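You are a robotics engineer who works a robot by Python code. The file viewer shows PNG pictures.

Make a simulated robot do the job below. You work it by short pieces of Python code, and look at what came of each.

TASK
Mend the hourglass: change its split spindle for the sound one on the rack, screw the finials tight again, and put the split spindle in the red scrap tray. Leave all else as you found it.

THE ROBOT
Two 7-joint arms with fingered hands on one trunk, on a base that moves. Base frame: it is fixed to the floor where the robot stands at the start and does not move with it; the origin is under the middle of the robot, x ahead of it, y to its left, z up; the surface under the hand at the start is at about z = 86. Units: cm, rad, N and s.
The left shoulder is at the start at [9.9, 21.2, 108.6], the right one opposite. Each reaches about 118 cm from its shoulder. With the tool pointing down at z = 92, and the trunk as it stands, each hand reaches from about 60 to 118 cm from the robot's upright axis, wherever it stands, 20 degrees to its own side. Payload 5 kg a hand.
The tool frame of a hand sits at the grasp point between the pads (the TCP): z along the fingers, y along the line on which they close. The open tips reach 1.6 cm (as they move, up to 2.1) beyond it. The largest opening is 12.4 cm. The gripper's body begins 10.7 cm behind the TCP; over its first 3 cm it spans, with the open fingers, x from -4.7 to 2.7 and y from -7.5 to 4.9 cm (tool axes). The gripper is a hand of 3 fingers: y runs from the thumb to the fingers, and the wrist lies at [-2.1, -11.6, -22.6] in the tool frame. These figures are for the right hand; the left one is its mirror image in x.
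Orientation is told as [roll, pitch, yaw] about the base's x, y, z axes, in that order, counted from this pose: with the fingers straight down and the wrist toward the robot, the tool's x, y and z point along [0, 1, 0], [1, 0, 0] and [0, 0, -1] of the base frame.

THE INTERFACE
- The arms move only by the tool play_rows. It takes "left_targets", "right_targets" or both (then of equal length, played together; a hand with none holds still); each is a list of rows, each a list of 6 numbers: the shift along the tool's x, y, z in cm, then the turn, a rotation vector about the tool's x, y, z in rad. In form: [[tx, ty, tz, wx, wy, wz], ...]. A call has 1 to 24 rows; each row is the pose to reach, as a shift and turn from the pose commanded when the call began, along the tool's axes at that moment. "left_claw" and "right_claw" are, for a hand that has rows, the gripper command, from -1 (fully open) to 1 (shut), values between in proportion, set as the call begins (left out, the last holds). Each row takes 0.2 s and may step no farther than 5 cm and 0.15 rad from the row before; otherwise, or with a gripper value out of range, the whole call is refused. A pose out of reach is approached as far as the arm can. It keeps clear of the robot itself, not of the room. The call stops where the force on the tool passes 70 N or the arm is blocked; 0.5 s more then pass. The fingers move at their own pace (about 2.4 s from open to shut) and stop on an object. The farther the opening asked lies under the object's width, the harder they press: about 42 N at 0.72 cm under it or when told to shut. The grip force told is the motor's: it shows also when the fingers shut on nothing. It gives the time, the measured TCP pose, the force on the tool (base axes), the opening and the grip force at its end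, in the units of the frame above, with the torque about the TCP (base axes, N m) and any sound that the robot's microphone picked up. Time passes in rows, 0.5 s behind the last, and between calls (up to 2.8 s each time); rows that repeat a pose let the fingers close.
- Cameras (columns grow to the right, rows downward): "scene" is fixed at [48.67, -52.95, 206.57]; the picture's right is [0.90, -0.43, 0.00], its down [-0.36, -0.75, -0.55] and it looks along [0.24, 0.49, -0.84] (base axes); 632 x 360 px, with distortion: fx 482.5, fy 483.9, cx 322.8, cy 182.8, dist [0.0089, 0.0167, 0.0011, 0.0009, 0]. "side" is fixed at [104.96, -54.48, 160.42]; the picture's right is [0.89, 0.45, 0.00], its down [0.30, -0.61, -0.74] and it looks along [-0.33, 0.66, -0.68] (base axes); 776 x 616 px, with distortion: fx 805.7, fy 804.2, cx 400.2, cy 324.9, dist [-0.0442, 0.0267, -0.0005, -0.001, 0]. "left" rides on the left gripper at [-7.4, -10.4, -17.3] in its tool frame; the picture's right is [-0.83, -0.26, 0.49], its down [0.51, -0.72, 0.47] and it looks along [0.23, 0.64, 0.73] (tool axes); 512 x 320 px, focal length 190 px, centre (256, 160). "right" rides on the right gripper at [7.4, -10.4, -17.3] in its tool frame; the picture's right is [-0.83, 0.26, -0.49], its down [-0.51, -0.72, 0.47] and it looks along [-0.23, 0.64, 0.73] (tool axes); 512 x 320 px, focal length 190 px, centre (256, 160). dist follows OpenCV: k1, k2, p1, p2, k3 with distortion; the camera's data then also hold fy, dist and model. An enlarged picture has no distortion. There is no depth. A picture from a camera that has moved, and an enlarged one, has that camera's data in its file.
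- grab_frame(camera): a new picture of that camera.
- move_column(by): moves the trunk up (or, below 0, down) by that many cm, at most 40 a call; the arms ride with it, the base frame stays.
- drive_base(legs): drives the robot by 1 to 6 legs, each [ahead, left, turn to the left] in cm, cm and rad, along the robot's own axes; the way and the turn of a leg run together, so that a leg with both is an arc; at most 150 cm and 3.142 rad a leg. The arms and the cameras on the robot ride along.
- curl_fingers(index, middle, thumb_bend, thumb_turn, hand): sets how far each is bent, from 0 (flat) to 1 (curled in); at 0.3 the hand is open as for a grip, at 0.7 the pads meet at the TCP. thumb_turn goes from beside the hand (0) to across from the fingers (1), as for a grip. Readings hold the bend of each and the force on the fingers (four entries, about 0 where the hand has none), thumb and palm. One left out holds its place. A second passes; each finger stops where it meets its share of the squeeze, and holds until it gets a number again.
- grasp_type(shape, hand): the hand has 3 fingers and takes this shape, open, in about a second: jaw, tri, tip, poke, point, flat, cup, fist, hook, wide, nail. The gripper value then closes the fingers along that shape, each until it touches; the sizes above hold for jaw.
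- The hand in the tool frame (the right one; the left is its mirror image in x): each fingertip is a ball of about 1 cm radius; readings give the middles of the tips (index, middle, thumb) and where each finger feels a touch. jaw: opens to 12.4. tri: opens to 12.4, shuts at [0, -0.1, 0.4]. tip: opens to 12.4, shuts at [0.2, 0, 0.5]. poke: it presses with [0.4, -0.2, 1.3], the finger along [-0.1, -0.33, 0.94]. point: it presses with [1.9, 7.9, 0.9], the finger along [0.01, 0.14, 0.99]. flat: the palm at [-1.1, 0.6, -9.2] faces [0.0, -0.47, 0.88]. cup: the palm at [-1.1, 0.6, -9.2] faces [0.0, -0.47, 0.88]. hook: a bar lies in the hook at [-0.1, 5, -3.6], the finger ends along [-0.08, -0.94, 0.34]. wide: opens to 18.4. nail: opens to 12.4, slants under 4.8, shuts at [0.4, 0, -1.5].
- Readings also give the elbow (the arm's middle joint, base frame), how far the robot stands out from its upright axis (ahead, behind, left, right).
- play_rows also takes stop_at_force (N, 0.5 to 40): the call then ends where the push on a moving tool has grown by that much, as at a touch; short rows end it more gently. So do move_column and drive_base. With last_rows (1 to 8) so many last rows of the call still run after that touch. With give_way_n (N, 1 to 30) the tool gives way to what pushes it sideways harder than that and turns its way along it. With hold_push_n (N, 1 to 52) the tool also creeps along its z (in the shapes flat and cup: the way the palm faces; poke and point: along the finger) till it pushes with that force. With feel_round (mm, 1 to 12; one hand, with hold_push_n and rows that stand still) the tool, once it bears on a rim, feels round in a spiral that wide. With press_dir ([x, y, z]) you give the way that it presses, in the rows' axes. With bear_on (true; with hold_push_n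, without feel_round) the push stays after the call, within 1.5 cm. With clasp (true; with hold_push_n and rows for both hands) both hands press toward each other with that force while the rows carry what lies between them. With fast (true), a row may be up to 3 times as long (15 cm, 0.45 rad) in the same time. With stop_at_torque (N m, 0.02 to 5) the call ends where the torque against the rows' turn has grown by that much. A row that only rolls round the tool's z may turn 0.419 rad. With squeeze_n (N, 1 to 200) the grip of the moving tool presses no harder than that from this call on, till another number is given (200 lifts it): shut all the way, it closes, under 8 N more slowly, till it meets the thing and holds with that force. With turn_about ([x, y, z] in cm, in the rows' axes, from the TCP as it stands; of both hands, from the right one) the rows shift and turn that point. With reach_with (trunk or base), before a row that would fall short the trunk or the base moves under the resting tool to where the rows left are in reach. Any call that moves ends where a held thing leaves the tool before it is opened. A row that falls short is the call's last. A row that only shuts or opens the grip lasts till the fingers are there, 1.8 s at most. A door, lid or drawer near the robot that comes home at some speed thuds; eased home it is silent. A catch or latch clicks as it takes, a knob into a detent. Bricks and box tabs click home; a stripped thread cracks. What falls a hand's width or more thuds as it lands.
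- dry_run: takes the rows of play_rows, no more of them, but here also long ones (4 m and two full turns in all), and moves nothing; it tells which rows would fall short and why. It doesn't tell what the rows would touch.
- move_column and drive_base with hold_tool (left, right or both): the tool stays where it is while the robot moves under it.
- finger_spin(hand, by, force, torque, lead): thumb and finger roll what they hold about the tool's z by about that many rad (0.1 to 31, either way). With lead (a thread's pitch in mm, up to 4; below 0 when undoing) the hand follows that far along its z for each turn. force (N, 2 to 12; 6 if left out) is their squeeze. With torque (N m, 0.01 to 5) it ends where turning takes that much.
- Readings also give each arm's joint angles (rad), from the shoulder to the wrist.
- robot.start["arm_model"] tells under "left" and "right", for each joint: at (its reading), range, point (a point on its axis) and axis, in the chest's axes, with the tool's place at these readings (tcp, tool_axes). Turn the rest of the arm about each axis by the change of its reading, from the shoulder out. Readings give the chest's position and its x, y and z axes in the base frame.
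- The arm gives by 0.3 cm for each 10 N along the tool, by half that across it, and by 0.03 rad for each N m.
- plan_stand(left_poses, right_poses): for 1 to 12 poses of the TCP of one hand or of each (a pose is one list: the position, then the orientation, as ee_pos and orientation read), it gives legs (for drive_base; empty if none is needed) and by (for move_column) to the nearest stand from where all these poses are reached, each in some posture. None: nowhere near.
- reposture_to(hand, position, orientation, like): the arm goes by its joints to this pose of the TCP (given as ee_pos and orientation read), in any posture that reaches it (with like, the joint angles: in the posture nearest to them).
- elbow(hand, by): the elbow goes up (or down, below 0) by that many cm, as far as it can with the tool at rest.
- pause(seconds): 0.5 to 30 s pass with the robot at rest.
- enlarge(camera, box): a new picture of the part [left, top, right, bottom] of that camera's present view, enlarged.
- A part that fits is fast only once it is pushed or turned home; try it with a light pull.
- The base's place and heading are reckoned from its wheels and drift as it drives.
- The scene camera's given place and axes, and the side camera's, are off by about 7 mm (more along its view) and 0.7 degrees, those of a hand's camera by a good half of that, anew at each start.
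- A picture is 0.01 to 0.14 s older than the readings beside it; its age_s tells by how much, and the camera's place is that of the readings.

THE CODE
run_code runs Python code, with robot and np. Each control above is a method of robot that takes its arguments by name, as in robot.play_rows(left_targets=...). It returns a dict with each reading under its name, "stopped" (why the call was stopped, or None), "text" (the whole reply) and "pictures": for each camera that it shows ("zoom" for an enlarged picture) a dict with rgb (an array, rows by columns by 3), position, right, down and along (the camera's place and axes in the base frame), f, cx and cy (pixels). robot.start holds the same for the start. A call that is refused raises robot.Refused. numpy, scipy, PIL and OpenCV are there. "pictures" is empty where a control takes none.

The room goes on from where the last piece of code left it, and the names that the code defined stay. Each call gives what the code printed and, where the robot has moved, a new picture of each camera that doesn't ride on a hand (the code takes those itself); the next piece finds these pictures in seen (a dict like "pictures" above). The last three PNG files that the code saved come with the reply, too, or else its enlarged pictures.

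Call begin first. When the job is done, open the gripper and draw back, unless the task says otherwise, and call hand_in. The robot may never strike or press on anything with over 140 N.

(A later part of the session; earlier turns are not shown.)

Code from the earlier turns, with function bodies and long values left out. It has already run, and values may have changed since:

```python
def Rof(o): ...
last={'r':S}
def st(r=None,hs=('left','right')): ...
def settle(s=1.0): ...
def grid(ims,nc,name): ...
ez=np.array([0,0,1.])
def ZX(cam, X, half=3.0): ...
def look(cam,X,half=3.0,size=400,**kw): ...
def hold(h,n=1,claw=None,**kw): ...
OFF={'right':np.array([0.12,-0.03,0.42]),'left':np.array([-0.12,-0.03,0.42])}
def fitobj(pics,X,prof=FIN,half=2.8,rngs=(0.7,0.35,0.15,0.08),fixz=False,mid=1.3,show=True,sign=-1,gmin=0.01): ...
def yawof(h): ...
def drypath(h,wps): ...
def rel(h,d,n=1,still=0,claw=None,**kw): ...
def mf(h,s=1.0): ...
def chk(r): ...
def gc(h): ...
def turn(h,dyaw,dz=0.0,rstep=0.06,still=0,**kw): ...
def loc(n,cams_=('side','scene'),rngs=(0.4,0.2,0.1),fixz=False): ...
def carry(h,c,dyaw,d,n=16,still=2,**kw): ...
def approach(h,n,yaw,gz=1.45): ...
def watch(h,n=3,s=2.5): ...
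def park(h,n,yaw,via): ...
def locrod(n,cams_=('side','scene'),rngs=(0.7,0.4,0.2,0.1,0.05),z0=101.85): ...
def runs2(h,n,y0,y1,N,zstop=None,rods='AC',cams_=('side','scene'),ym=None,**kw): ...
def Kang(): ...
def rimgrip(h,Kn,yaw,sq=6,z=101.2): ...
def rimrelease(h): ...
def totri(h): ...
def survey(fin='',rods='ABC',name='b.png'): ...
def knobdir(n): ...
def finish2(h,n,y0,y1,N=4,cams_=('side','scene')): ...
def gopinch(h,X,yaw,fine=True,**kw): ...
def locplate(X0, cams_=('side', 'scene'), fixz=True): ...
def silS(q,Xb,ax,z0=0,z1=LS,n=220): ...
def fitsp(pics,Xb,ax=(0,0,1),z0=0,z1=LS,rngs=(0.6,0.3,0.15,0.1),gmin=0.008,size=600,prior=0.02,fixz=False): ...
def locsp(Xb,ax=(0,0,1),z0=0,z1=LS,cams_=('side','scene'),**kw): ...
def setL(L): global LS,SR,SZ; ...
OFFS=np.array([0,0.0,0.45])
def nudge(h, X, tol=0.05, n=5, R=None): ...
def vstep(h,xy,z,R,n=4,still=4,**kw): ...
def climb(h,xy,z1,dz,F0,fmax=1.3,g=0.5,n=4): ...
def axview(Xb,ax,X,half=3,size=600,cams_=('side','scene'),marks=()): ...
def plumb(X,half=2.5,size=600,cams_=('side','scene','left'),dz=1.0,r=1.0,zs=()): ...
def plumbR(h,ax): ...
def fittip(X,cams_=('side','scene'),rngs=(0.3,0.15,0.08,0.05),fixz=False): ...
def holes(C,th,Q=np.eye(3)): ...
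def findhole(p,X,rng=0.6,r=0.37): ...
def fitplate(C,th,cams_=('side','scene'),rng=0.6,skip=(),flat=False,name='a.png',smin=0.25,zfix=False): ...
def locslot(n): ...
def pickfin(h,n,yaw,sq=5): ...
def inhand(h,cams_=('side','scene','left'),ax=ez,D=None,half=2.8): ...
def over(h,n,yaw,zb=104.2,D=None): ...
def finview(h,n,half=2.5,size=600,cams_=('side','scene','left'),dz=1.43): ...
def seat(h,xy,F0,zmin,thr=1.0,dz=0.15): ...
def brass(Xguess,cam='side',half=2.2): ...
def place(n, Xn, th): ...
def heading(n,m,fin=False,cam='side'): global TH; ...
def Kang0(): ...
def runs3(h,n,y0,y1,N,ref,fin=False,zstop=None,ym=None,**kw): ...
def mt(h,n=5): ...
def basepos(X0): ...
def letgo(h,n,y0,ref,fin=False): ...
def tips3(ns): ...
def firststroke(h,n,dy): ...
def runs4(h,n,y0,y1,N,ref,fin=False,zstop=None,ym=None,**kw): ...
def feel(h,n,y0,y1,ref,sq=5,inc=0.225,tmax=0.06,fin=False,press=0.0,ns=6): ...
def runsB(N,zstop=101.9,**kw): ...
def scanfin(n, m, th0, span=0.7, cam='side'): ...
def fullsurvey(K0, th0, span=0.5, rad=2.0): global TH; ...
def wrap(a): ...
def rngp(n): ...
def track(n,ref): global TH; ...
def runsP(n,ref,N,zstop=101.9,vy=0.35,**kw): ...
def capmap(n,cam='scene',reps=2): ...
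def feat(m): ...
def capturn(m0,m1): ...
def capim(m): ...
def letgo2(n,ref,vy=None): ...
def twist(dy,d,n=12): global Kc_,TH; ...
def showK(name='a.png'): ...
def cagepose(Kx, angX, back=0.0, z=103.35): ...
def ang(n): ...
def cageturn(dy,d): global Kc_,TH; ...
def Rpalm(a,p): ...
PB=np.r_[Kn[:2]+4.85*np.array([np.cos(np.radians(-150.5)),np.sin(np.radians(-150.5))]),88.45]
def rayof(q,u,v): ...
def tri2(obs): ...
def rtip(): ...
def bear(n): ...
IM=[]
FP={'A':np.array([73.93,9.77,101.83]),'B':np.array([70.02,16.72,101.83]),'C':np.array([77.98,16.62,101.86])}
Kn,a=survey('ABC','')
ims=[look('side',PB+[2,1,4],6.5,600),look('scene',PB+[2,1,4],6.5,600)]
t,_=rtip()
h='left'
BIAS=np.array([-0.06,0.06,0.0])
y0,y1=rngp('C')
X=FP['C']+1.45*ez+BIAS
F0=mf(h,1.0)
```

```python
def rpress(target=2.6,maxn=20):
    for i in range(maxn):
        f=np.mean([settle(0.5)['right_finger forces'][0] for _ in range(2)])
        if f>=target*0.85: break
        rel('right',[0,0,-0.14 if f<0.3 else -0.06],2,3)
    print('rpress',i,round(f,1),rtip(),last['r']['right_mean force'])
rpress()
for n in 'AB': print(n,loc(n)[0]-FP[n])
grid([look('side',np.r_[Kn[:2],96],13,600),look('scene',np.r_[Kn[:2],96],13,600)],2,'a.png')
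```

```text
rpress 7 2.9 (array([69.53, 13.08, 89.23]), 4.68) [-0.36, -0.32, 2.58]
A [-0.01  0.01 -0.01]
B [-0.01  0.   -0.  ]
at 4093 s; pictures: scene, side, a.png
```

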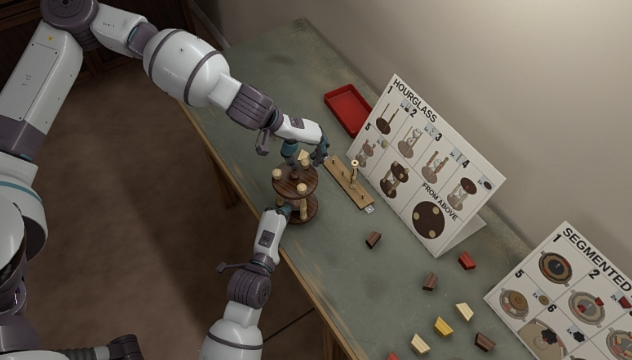

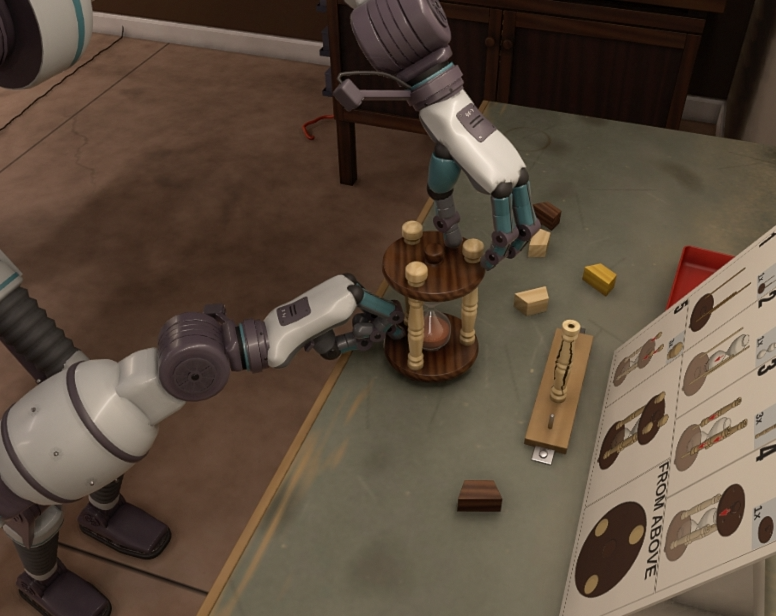

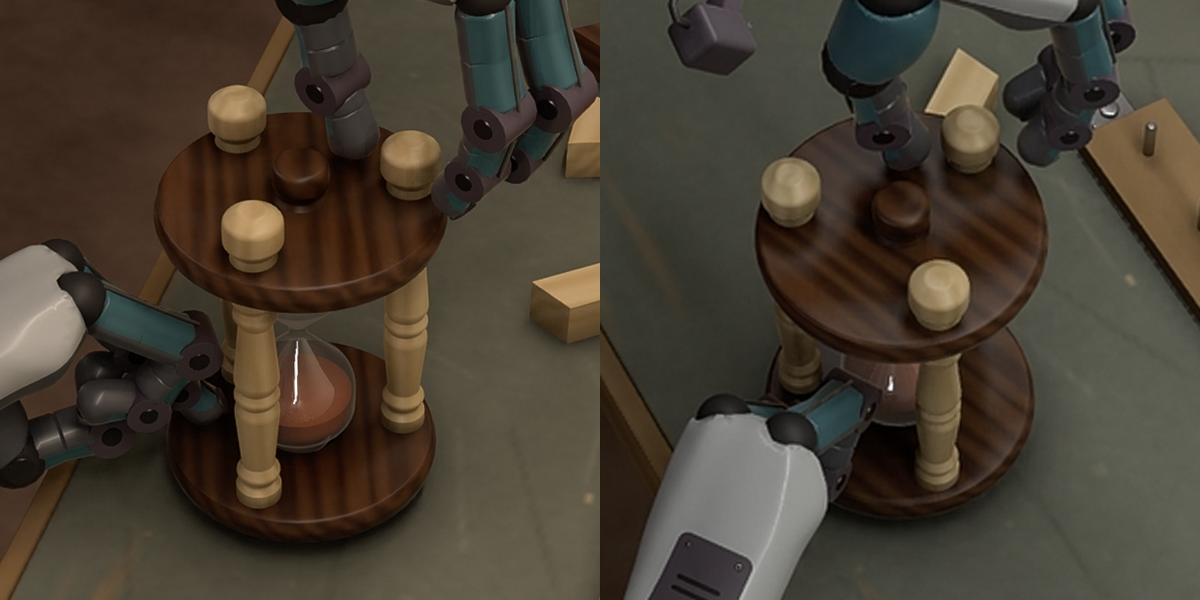

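```python
def feel2(n,y1,ref,sq=8,inc=0.15,tmax=0.09,ns=12,T0=None):
    if T0 is None:
        T0=mt(h,24); chk(hold(h,8,1.0,squeeze_n=sq)); print('T0 %.3f'%T0,'gripped %.3f'%(mt(h,ns)-T0),last['r'][h+'_finger forces'],last['r'][h+'_gripper_width'],loc(ref)[0]-FP[ref])
    while yawof(h)>y1+0.05:
        r=turn(h,max(-inc,y1-yawof(h)),dz=-0.002,rstep=0.04,still=2); Tq=mt(h,ns)-T0; d=loc(ref)[0]-FP[ref]
        print('  yaw %.2f Tz %.3f'%(yawof(h),Tq),last['r'][h+'_mean force'],last['r'][h+'_finger forces'][:5],'R',last['r']['right_finger forces'][0],'ref',d)
        if Tq>tmax or np.linalg.norm(d)>0.45 or r['stopped']: break
    return T0
mC=capmap('C')
T0=feel2('C',-0.9,'A')
grid([look('side',np.r_[Kn[:2],96],13,600),look('scene',np.r_[Kn[:2],96],13,600)],2,'a.png')
```

```text
T0 0.006 gripped 0.028 [5.4, 3.3, 0.0, 0.0, 7.4, 0.0] 1.25 [-0.35 -0.21 -0.02]
  yaw -0.28 Tz 0.080 [-0.31, 0.14, 1.51] [6.1, 3.1, 0.0, 0.1, 7.4] R 7.9 ref [-0.39 -0.23 -0.02]
at 4123 s; pictures: scene, side, a.png
```

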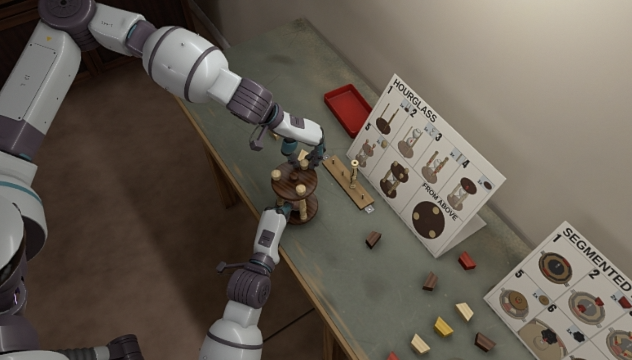

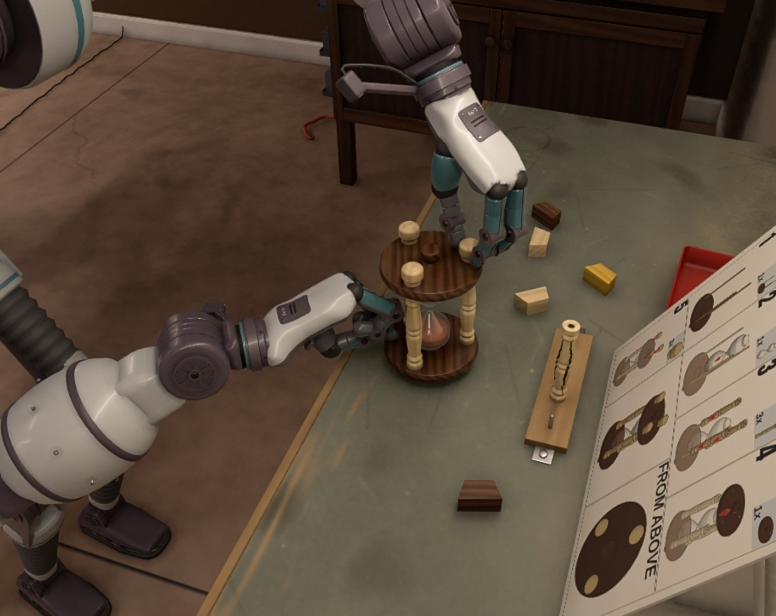

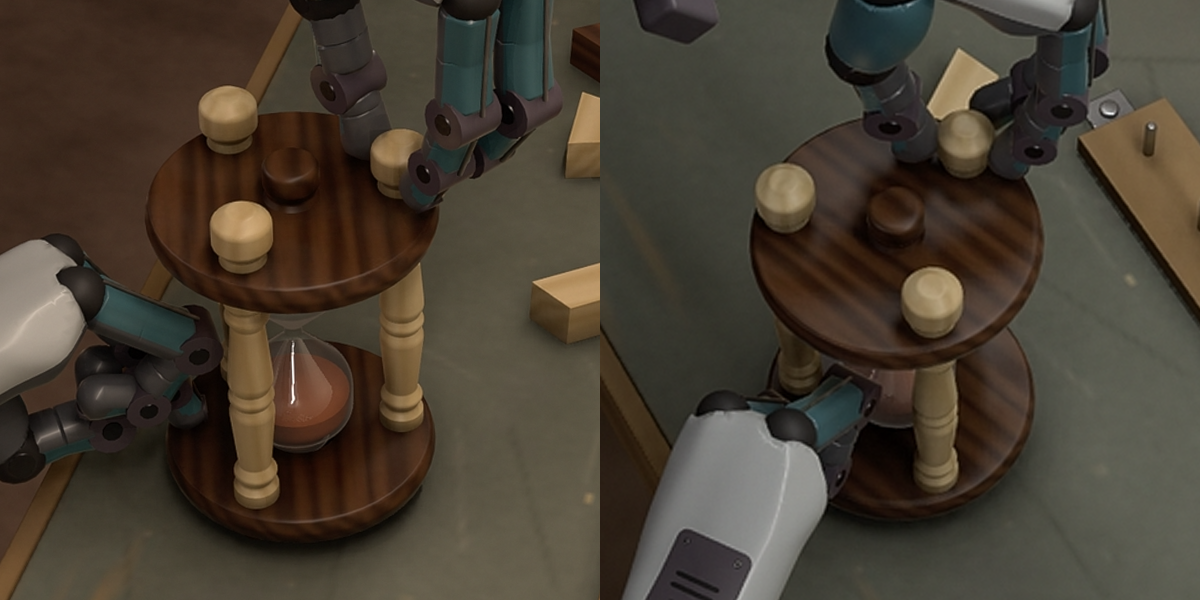

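```python
r=settle(1.0); st(); print(rtip(),r['right_bend'],r['right_fingertips'],r['right_mean force'],r['left_mean force'],r['left_fingertips'], gc('left'))
print('Tz',mt(h,20)-T0)
```

```text
left p [78.0, 16.75, 103.88] o [-0.004, -0.006, -0.277] F [-0.3, -0.5, 1.4] T [0.0, -0.02, 0.09] w 1.21 gf 7.8 ff [6.1, 3.2, 0.0, 0.0, 7.5, 0.1]
right p [69.65, 12.64, 89.58] o [-0.008, -0.909, 0.74] F [2.1, 0.8, 7.3] T [0.04, 0.07, 0.01] w 0.0 gf 0.0 ff [8.0, 0.0, 0.1, 0.1, 0.0, 0.0]
(array([68.9 , 12.85, 89.  ]), 5.35) [0.74, 0.93, 1.0, 1.0] [[0.66, -0.71, 0.02], [-1.4, -0.42, -5.67], [0.82, -0.34, -5.07]] [1.92, 1.33, 7.99] [0.1, 0.23, 1.39] [[-1.31, 1.51, 0.51], [1.21, 1.0, 0.39], [-0.14, -2.31, 0.37]] [ 78.    16.75 103.43]
Tz 0.07066666666666668
at 4134 s; pictures: scene, side
```

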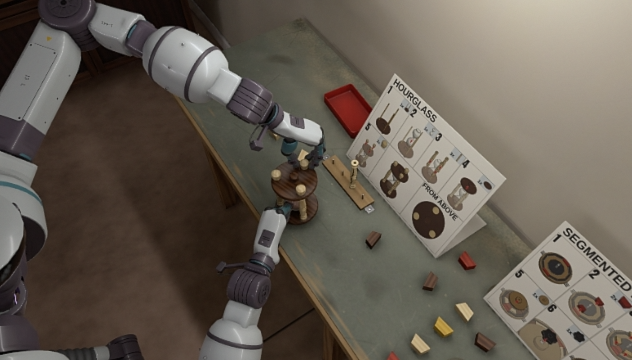

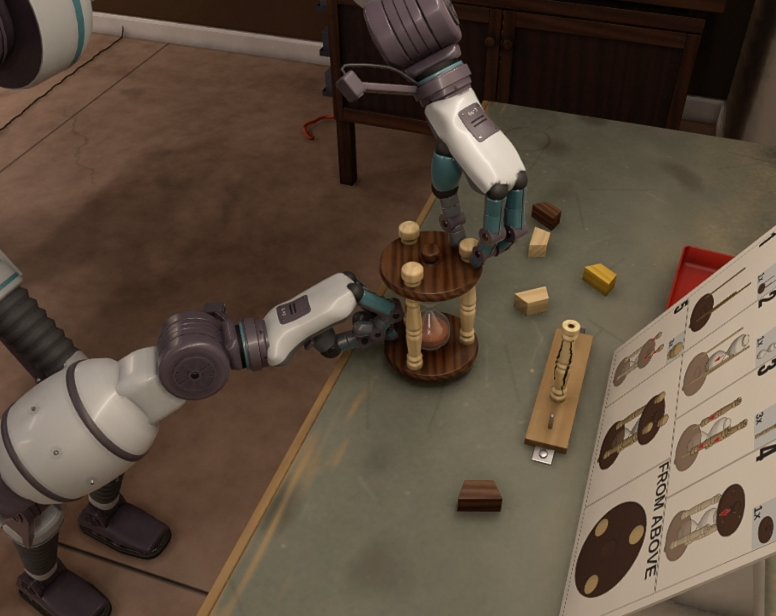

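```python
def feel3(n,y1,ref,T0,inc=0.12,tmax=0.095,ns=16,dmax=0.8):
    while yawof(h)>y1+0.05:
        r=turn(h,max(-inc,y1-yawof(h)),dz=-0.002,rstep=0.04,still=2); Tq=mt(h,ns)-T0; d=loc(ref,rngs=(0.7,0.4,0.2,0.1))[0]-FP[ref]
        print('  yaw %.2f Tz %.3f'%(yawof(h),Tq),last['r'][h+'_mean force'],last['r'][h+'_finger forces'][:5],'R',last['r']['right_finger forces'][0],last['r']['right_bend'][0],'ref',d)
        if Tq>tmax or np.linalg.norm(d)>dmax or r['stopped']: break
feel3('C',-0.8,'A',T0)
print(capturn(mC,capmap('C')))
grid([look('side',np.r_[Kn[:2],96],13,600),look('scene',np.r_[Kn[:2],96],13,600)],2,'a.png')
```

```text
yaw -0.40 Tz -0.008 [0.11, -0.16, 0.37] [7.9, 1.7, 0.0, 0.0, 7.8] R 8.0 0.74 ref [-0.36 -0.21 -0.02]
  yaw -0.52 Tz 0.083 [0.47, -0.55, 1.61] [7.4, 0.3, 0.1, 0.0, 7.0] R 7.4 0.73 ref [-0.45 -0.25 -0.01]
  yaw -0.63 Tz 0.098 [1.22, -2.0, 1.6] [8.2, 0.6, 0.0, 0.0, 6.3] R 7.8 0.74 ref [-0.53 -0.27 -0.01]
[(-14, 0.25), (164, 0.25), (-128, 0.14)]
at 4162 s; pictures: scene, side, a.png
```

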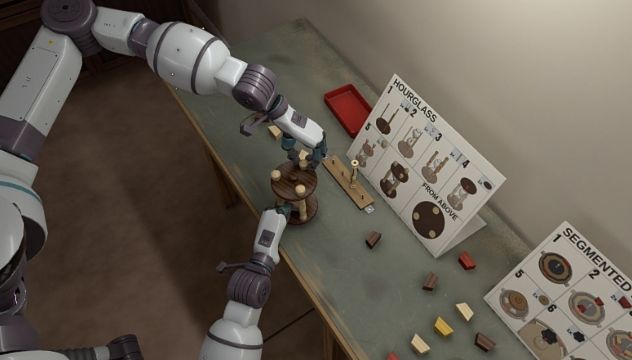

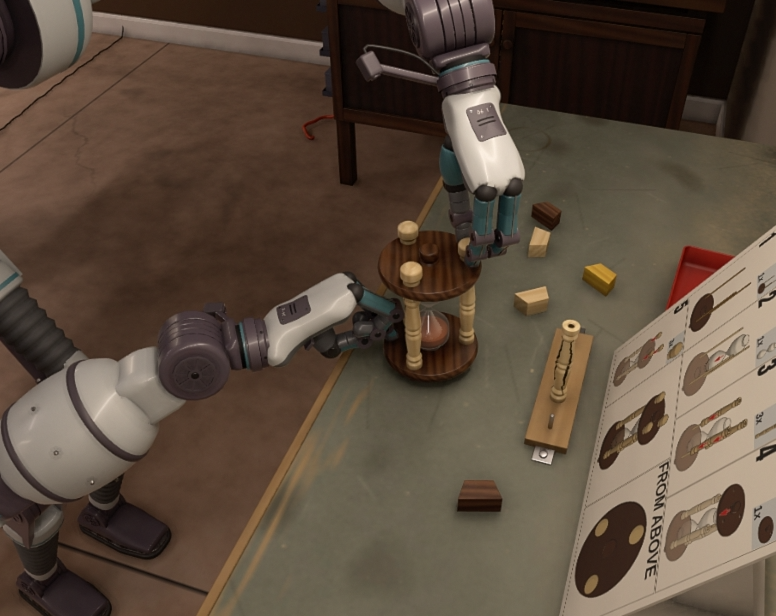

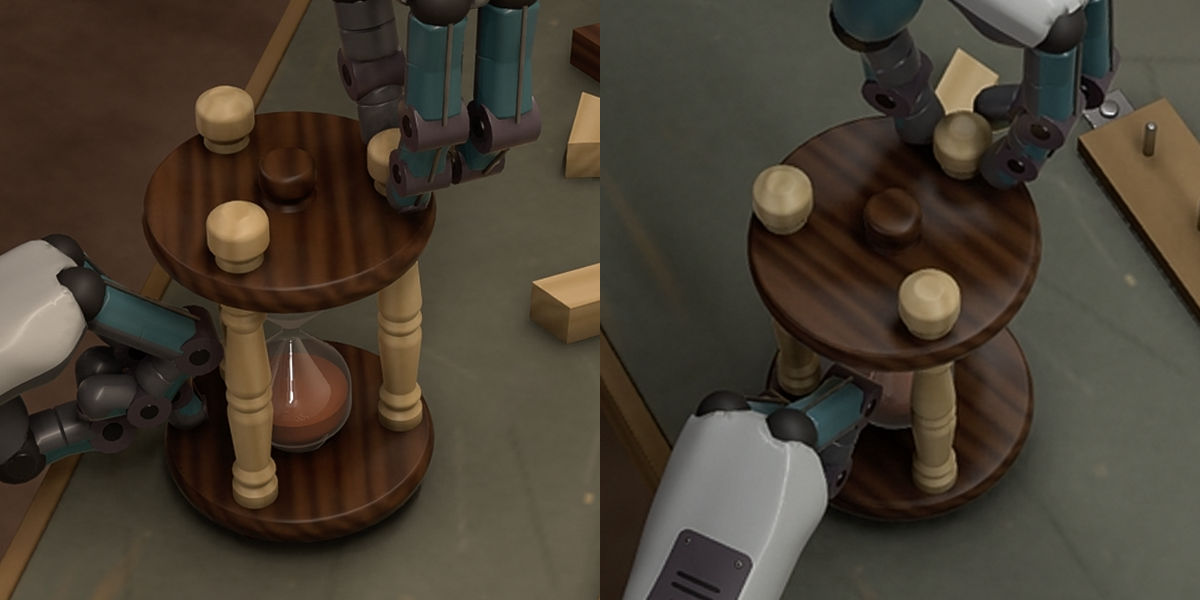

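```python
def rlift():
    for i in range(12):
        r=rel('right',[0,0,0.13],3,3)
        if r['right_finger forces'][0]<0.3: break
    rel('right',[0,0,0.25],2,3); print('rlift',i,rtip(),last['r']['right_bend'][0])
turn(h,0.05,rstep=0.03,still=2)
rlift()
hold(h,2,0.62); hold(h,2,0.45)
for n in 'AB': print(n,loc(n,rngs=(0.7,0.4,0.2,0.1))[0]-FP[n])
F0=mf(h,1.0); c=gc(h); print(climb(h,c[:2],c[2]+4,1.0,F0))
Kn,a=survey('ABC','')
print(capturn(mC,capmap('C')))
```

```text
rlift 5 (array([69.6 , 13.3 , 90.11]), 4.55) 0.71
A [-0.1  -0.05 -0.01]
B [-0.01 -0.02  0.  ]
[ 78.06  16.77 104.23] [-0.43  0.08 -0.09] [0.0, 0.0, 0.0, 0.1, 0.0, 0.0] 3.52
[ 77.94  17.   105.31] [-0.22 -0.22  0.03] [0.0, 0.0, 0.0, 0.0, 0.0, 0.0] 3.52
[ 78.01  16.86 106.27] [-0.05 -0.25  0.11] [0.0, 0.0, 0.0, 0.0, 0.0, 0.0] 3.52
[ 78.03  16.96 107.39] [-0.37  0.3   0.01] [0.0, 0.0, 0.1, 0.0, 0.0, 0.0] 3.52
True
A [ 73.88   9.75 101.83] 0.013
B [ 70.04  16.73 101.84] 0.012
C [ 78.    16.55 101.85] 0.012
[np.float64(7.96), np.float64(7.97), np.float64(7.95)]
K [73.97 14.34  0.  ] moved [-0.05 -0.12] turned 4.4
[(-10, 0.73), (128, 0.39), (-64, 0.38)]
at 4184 s; pictures: scene, side, b.png
```

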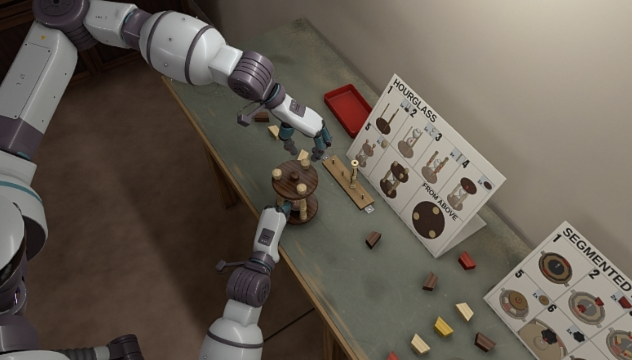

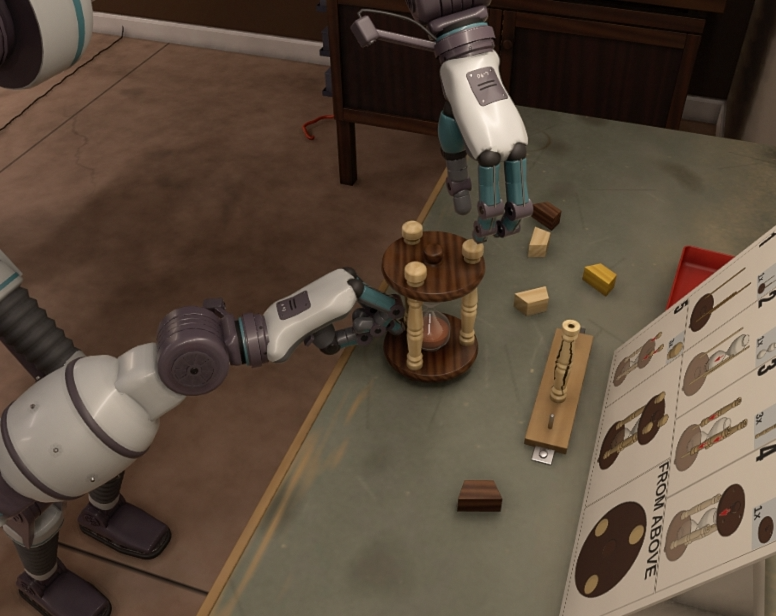

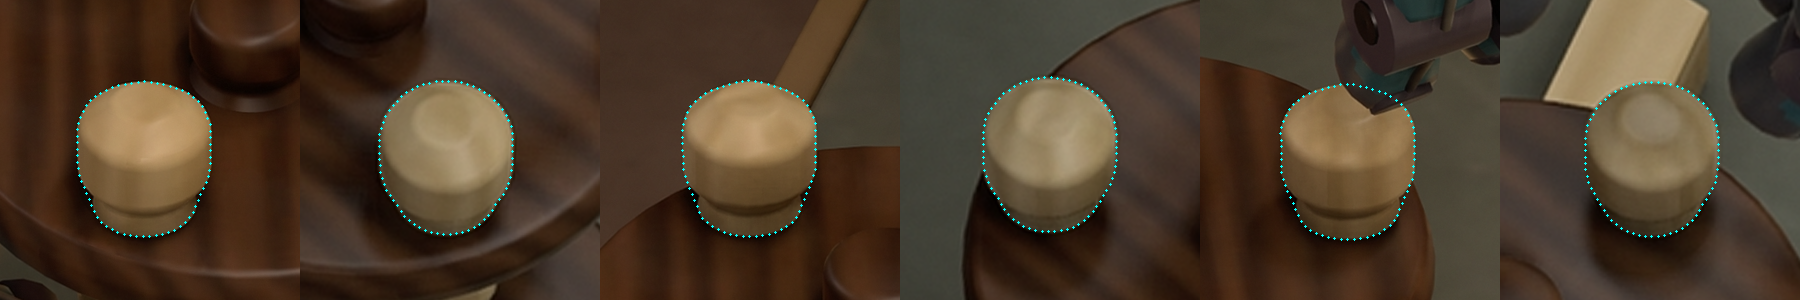

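```python
print(rngp('A'))
BIAS=np.array([0.0,-0.02,0.08]); X=FP['A']+1.45*ez+BIAS; y0=0.2
chk(gopinch(h,np.r_[gc(h)[:2],109],yawof(h),fine=False)); chk(gopinch(h,X+5.5*ez,y0))
mA=capmap('A')
F0=mf(h,1.0); assert climb(h,X[:2],X[2],1.0,F0); print(nudge(h,X,tol=0.08))
T0=mt(h,24); chk(hold(h,8,1.0,squeeze_n=8)); print('T0 %.3f'%T0,'gripped %.3f'%(mt(h,12)-T0),last['r'][h+'_finger forces'],last['r'][h+'_gripper_width'],last['r'][h+'_mean force'],loc('C')[0]-FP['C'])
grid([look('side',np.r_[Kn[:2],96],13,600),look('scene',np.r_[Kn[:2],96],13,600)],2,'a.png')
```

```text
(np.float64(-2.237510218105097), np.float64(2.998477537877891))
[ 73.81   9.57 107.63] [-0.01 -0.41  0.21] [0.1, 0.0, 0.0, 0.0, 0.0, 0.1] 3.52
[ 73.87   9.84 106.61] [-0.25 -0.09  0.25] [0.0, 0.0, 0.0, 0.0, 0.0, 0.1] 3.52
[ 73.84   9.82 105.82] [ 0.23 -0.05  0.29] [0.0, 0.1, 0.0, 0.1, 0.0, 0.1] 3.52
[ 73.77   9.71 104.79] [ 0.19 -0.23  0.58] [0.0, 0.0, 0.0, 0.0, 0.0, 0.0] 3.52
[ 74.1    9.59 103.78] [-0.17 -0.01  0.39] [0.1, 0.0, 0.0, 0.0, 0.0, 0.0] 3.52
[ 73.84   9.67 103.28] [-0.09 -0.08  0.15] [0.0, 0.0, 0.0, 0.0, 0.0, 0.1] 3.52
[ 0.13 -0.19  0.08]
T0 -0.005 gripped -0.000 [2.5, 2.7, 0.0, 0.0, 3.7, 0.0] 1.69 [0.43, 0.79, -0.34] [-0.11  0.17 -0.13]
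at 4224 s; pictures: scene, side, a.png
```

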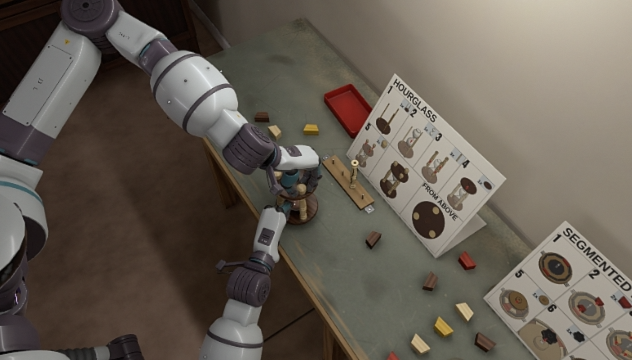

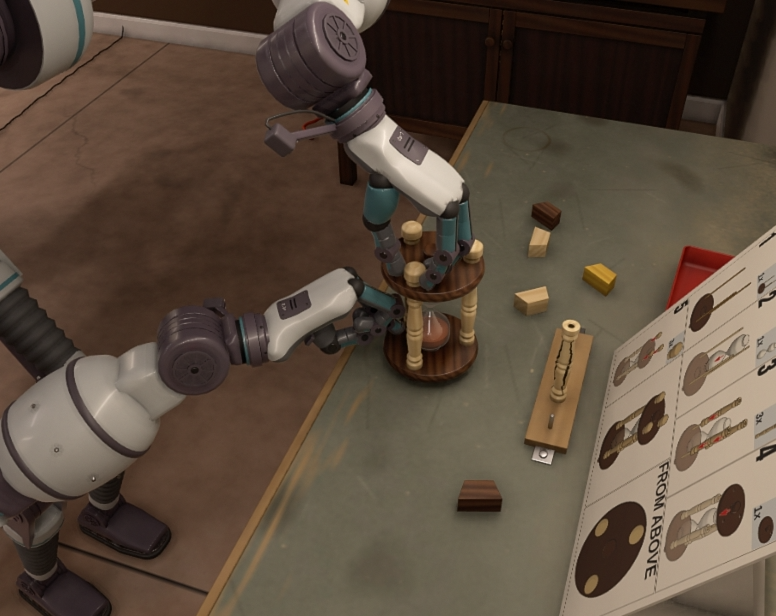

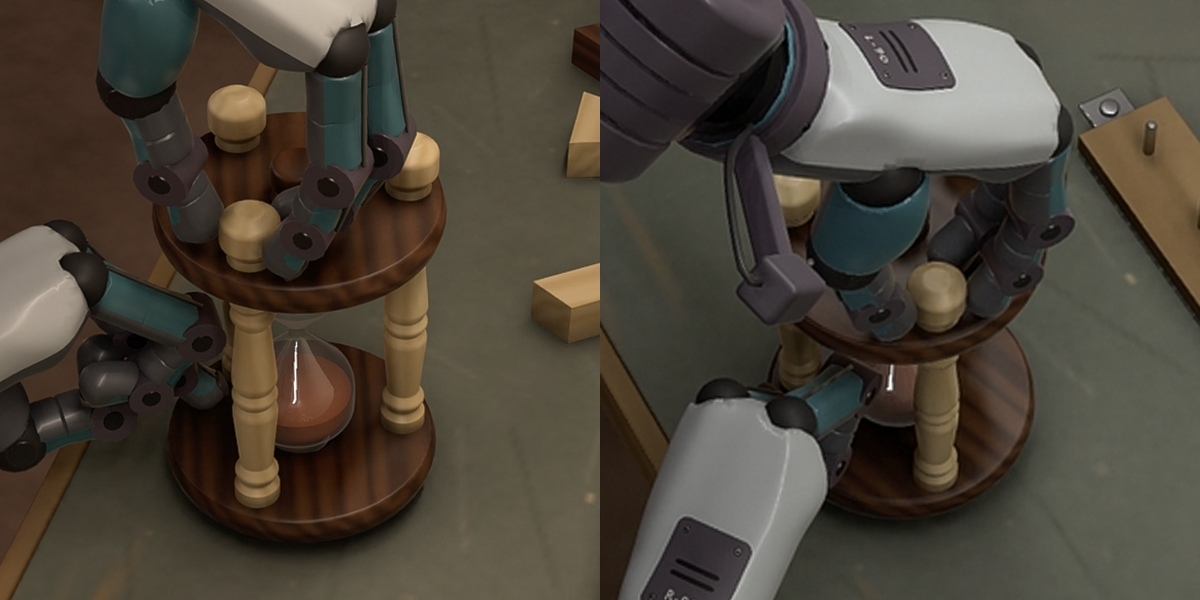

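```python
rpress(2.6); st(None,['left'])
print('Tz %.3f'%(mt(h,12)-T0),last['r']['right_finger forces'][0],last['r']['right_bend'][0])
FPB=FP['B'].copy()
def loc1(n):
    return fitobj([ZX('side',FP[n]+1.3*ez,2.8)],FP[n],rngs=(0.7,0.4,0.2,0.1),fixz=True)[0]-FP[n]
def feel3(n,y1,ref,T0,inc=0.12,tmax=0.095,ns=16,dmax=0.8):
    while yawof(h)>y1+0.05:
        r=turn(h,max(-inc,y1-yawof(h)),dz=-0.002,rstep=0.04,still=2); Tq=mt(h,ns)-T0; d=loc1(ref)
        print('  yaw %.2f Tz %.3f'%(yawof(h),Tq),last['r'][h+'_mean force'],last['r'][h+'_finger forces'][:5],'R',last['r']['right_finger forces'][0],last['r']['right_bend'][0],'ref',d)
        if Tq>tmax or np.linalg.norm(d)>dmax or r['stopped']: break
feel3('A',-0.3,'C',T0,tmax=0.09)
grid([look('side',np.r_[Kn[:2],96],13,600),look('scene',np.r_[Kn[:2],96],13,600)],2,'a.png')
```

```text
rpress 7 2.3 (array([69.49, 13.33, 89.25]), 4.59) [0.16, 0.34, 2.35]
left p [73.75, 9.94, 103.71] o [0.003, 0.005, 0.204] F [1.0, 1.3, 0.7] T [0.04, 0.01, 0.0] w 1.59 gf 5.7 ff [3.1, 2.3, 0.1, 0.0, 4.2, 0.0]
Tz 0.003 1.6 0.71
  yaw 0.09 Tz 0.063 [-0.2, -0.85, 0.02] [4.0, 3.1, 0.0, 0.1, 6.4] R 1.2 0.7 ref [ 0.05 -0.12  0.  ]
  yaw -0.03 Tz 0.058 [-0.09, -0.1, -0.18] [4.1, 3.9, 0.0, 0.1, 6.1] R 2.0 0.71 ref [ 0.05 -0.15  0.  ]
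  yaw -0.16 Tz 0.079 [-0.62, -0.95, -0.49] [4.3, 3.4, 0.1, 0.1, 6.5] R 0.4 0.71 ref [ 0.06 -0.12  0.  ]
  yaw -0.27 Tz 0.075 [-1.52, -0.95, 0.02] [4.8, 3.5, 0.0, 0.0, 7.0] R 1.4 0.7 ref [ 0.08 -0.14  0.  ]
at 4284 s; pictures: scene, side, a.png
```

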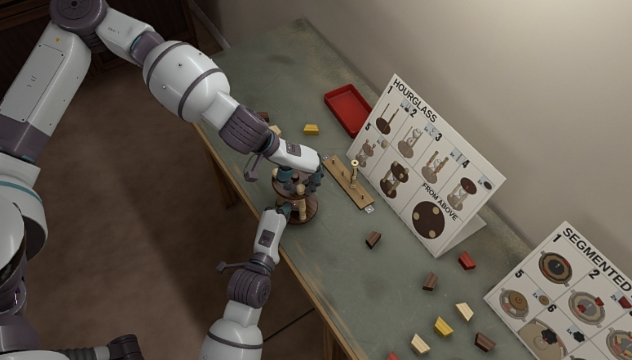

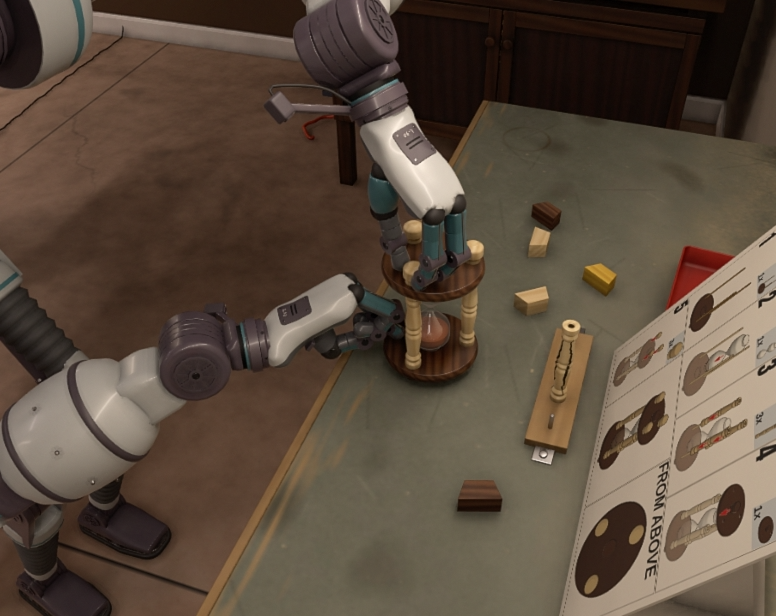

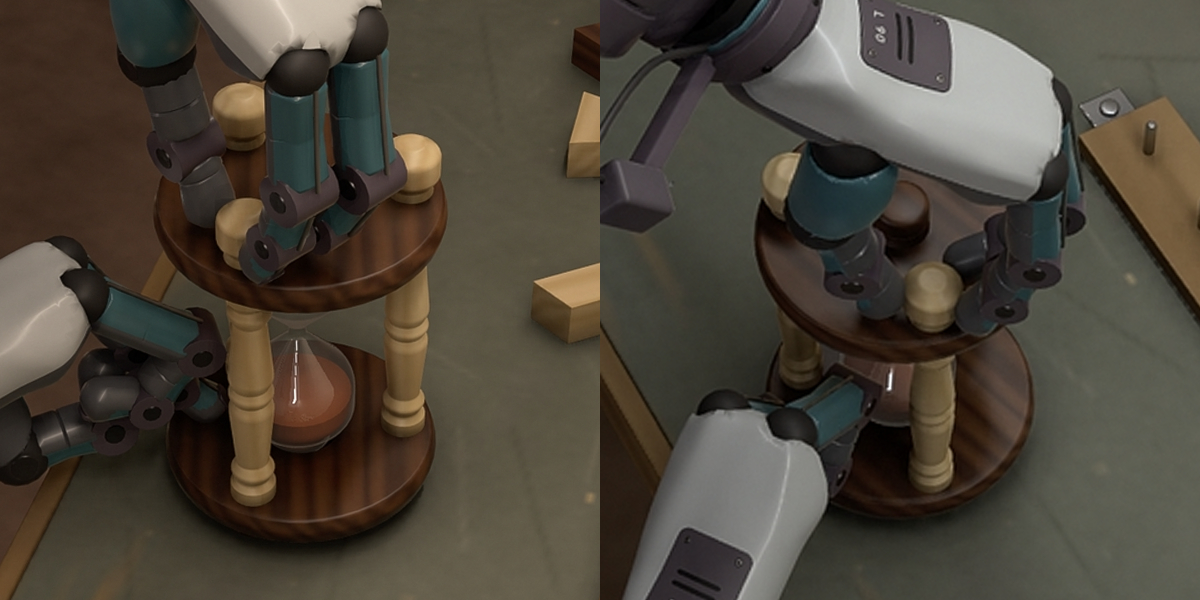

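```python
print(capturn(mA,capmap('A')))
rpress(3.0)
feel3('A',-0.65,'C',T0,tmax=0.09)
print(capturn(mA,capmap('A')))
grid([look('side',np.r_[Kn[:2],96],13,600),look('scene',np.r_[Kn[:2],96],13,600)],2,'a.png')
```

```text
[(4, 0.22), (160, 0.19), (-46, 0.09)]
rpress 1 2.6 (array([69.67, 13.18, 89.13]), 4.46) [0.79, 0.44, 3.12]
  yaw -0.39 Tz 0.062 [-0.62, -0.15, -0.1] [4.4, 4.0, 0.1, 0.0, 6.6] R 2.4 0.7 ref [ 0.11 -0.16  0.  ]
  yaw -0.52 Tz 0.041 [0.86, -0.04, 0.13] [5.1, 3.1, 0.1, 0.0, 4.2] R 1.0 0.7 ref [ 0.12 -0.22  0.  ]
  yaw -0.64 Tz 0.038 [0.23, -0.73, 0.08] [3.6, 1.8, 0.0, 0.0, 3.9] R 2.5 0.71 ref [ 0.13 -0.28  0.  ]
[(146, 0.19), (46, 0.15), (-68, 0.11)]
at 4316 s; pictures: scene, side, a.png
```

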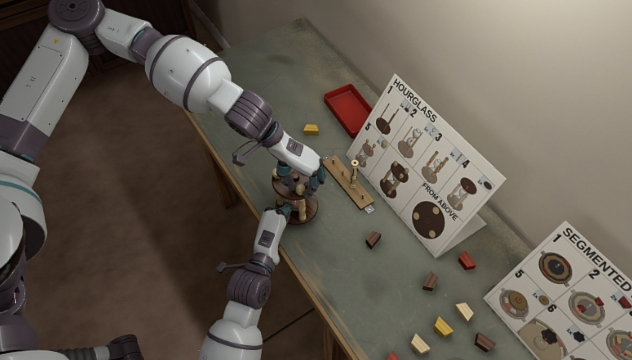

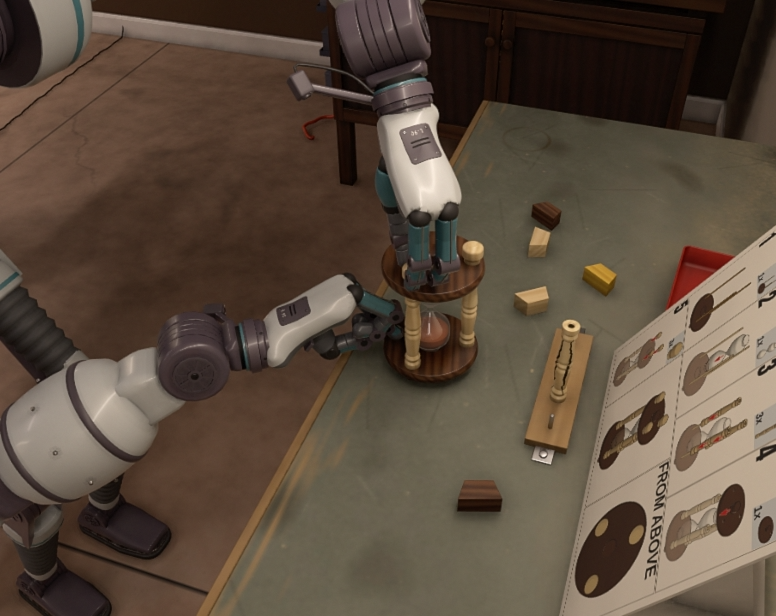

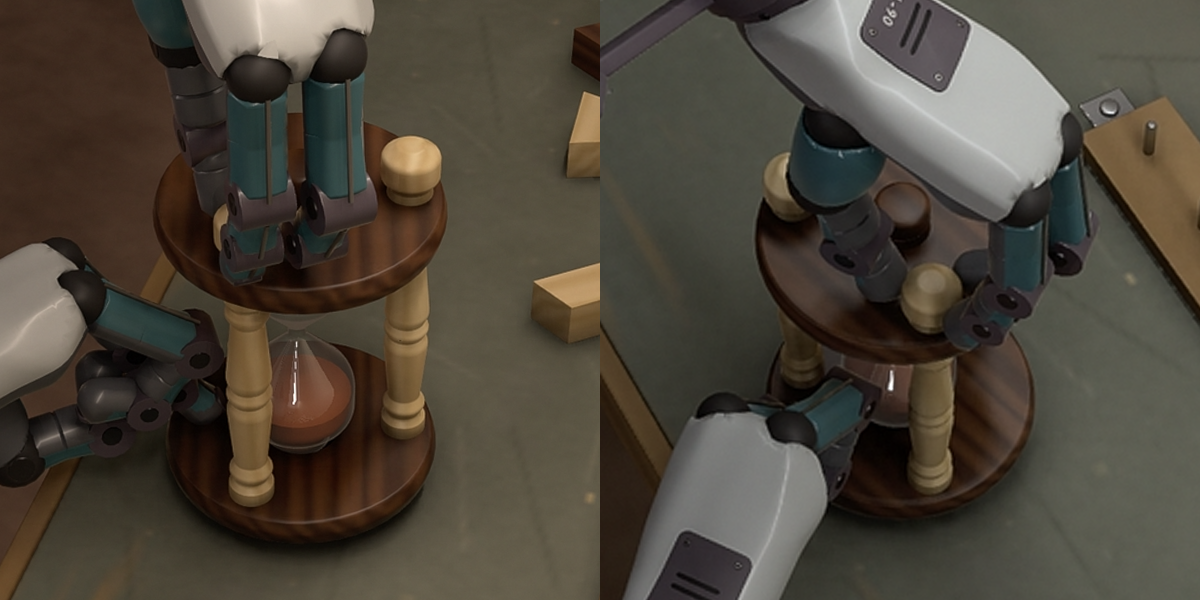

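```python
st(None,['left']); print(last['r']['left_fingertips'])
turn(h,0.04,rstep=0.03,still=2)
rlift()
hold(h,2,0.62); hold(h,2,0.45)
F0=mf(h,1.0); c=gc(h); print(climb(h,c[:2],c[2]+5,1.0,F0))
chk(gopinch(h,np.r_[FP['A'][:2],108.9],0.2,fine=False))
Kn,a=survey('ABC','')
mA2=capmap('A'); print(capturn(mA,mA2)); grid([capim(mA),capim(mA2)],2,'a.png')
```

```text
left p [73.84, 9.76, 103.83] o [0.003, 0.003, -0.638] F [0.7, 0.0, 0.1] T [-0.02, -0.03, 0.01] w 1.67 gf 5.6 ff [3.6, 1.8, 0.0, 0.0, 3.9, 0.1]
[[-1.21, 1.6, 0.48], [1.22, 1.23, 0.5], [-0.05, -2.27, 0.29]]
rlift 1 (array([69.6 , 13.21, 89.54]), 4.52) 0.71
[ 73.92   9.79 104.42] [-0.27  0.06 -0.12] [0.0, 0.0, 0.1, 0.0, 0.0, 0.0] 3.27
[ 73.78   9.86 105.36] [ 0.2  -0.01  0.  ] [0.0, 0.0, 0.0, 0.1, 0.0, 0.0] 3.27
[ 73.83  10.02 106.46] [ 0.19  0.12 -0.41] [0.0, 0.0, 0.0, 0.0, 0.0, 0.0] 3.27
[ 73.77   9.78 107.41] [-0.25 -0.3   0.29] [0.0, 0.0, 0.0, 0.0, 0.1, 0.0] 3.27
[ 73.95   9.79 108.2 ] [-0.21 -0.07 -0.12] [0.0, 0.1, 0.1, 0.1, 0.0, 0.0] 3.27
[ 73.87   9.81 108.56] [ 0.15 -0.17  0.2 ] [0.0, 0.1, 0.0, 0.1, 0.0, 0.0] 3.27
[ 73.85   9.74 108.33] [-0.05 -0.09 -0.07] [0.1, 0.0, 0.1, 0.0, 0.0, 0.1] 3.27
True
A [ 73.62   9.72 101.83] 0.012
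B [ 70.21  16.88 101.87] 0.011
C [ 78.13  16.29 101.83] 0.013
[np.float64(7.93), np.float64(7.94), np.float64(7.98)]
K [73.99 14.3   0.  ] moved [-0.04 -0.17] turned 1.2
[(-28, 0.7), (24, 0.5), (122, 0.13)]
at 4338 s; pictures: scene, side, b.png, a.png
```

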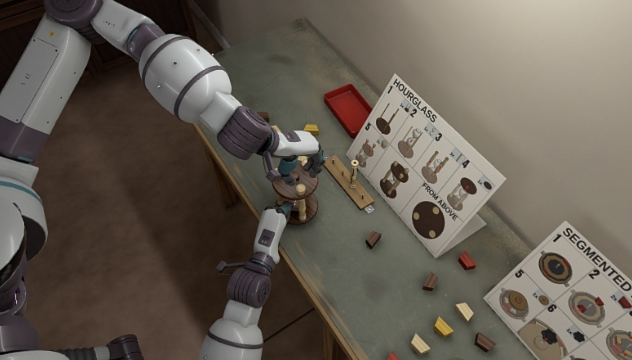

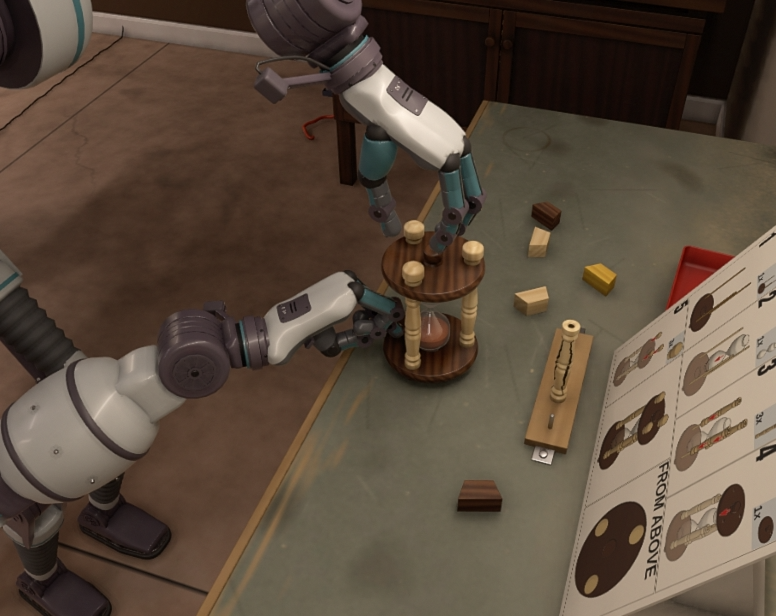

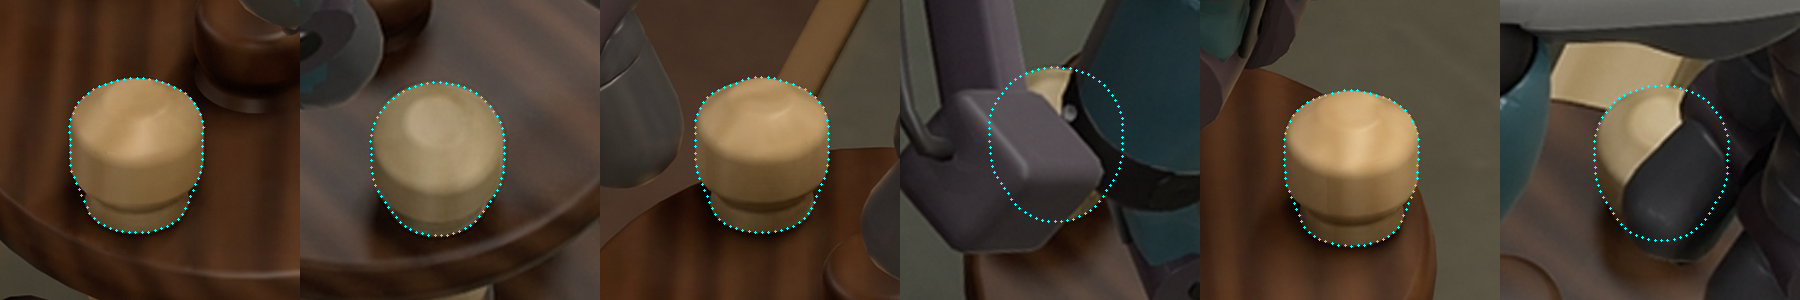

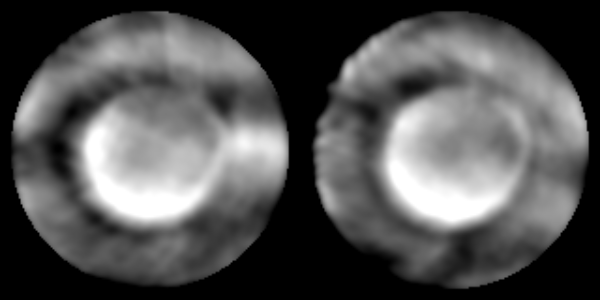

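```python
BIAS=np.array([0.05,0.0,-0.08]); X=FP['A']+1.45*ez+BIAS; y0=0.15
chk(gopinch(h,X+4*ez,y0))
F0=mf(h,1.0); assert climb(h,X[:2],X[2],1.0,F0); print(nudge(h,X,tol=0.08))
T0=mt(h,24); chk(hold(h,10,1.0,squeeze_n=10)); print('T0 %.3f'%T0,'gripped %.3f'%(mt(h,12)-T0),last['r'][h+'_finger forces'],last['r'][h+'_gripper_width'],last['r'][h+'_mean force'],loc1('C'))
rpress(3.0); st(None,['left'])
feel3('A',-0.35,'C',T0,tmax=0.09)
grid([look('side',np.r_[Kn[:2],96],13,600),look('scene',np.r_[Kn[:2],96],13,600)],2,'a.png')
```

```text
[ 73.75   9.84 106.24] [ 0.24  0.45 -0.09] [0.0, 0.1, 0.0, 0.1, 0.1, 0.0] 3.26
[ 73.87   9.56 105.26] [ 0.31  0.13 -0.11] [0.1, 0.1, 0.1, 0.0, 0.0, 0.0] 3.26
[ 73.74   9.67 104.38] [ 0.31 -0.06 -0.36] [0.0, 0.0, 0.1, 0.0, 0.0, 0.0] 3.26
[ 73.71   9.74 103.25] [ 0.21  0.24 -0.06] [0.1, 0.1, 0.0, 0.0, 0.0, 0.0] 3.26
[-0.04 -0.02 -0.05]
T0 -0.003 gripped 0.010 [3.8, 2.1, 0.0, 0.1, 6.9, 0.1] 1.31 [-0.85, -1.06, 0.74] [ 0.03 -0.01  0.  ]
rpress 5 4.0 (array([69.67, 13.1 , 89.2 ]), 4.48) [0.14, -0.25, 4.14]
left p [73.7, 9.7, 103.68] o [-0.003, 0.004, 0.153] F [1.7, -1.1, 0.3] T [-0.03, -0.05, 0.0] w 1.55 gf 6.6 ff [7.3, 4.3, 0.2, 0.1, 6.6, 0.1]
  yaw 0.04 Tz 0.101 [-0.89, -1.31, 0.19] [5.7, 6.9, 0.0, 0.0, 9.7] R 3.2 0.71 ref [ 0.04 -0.02  0.  ]
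at 4393 s; pictures: scene, side, a.png
```

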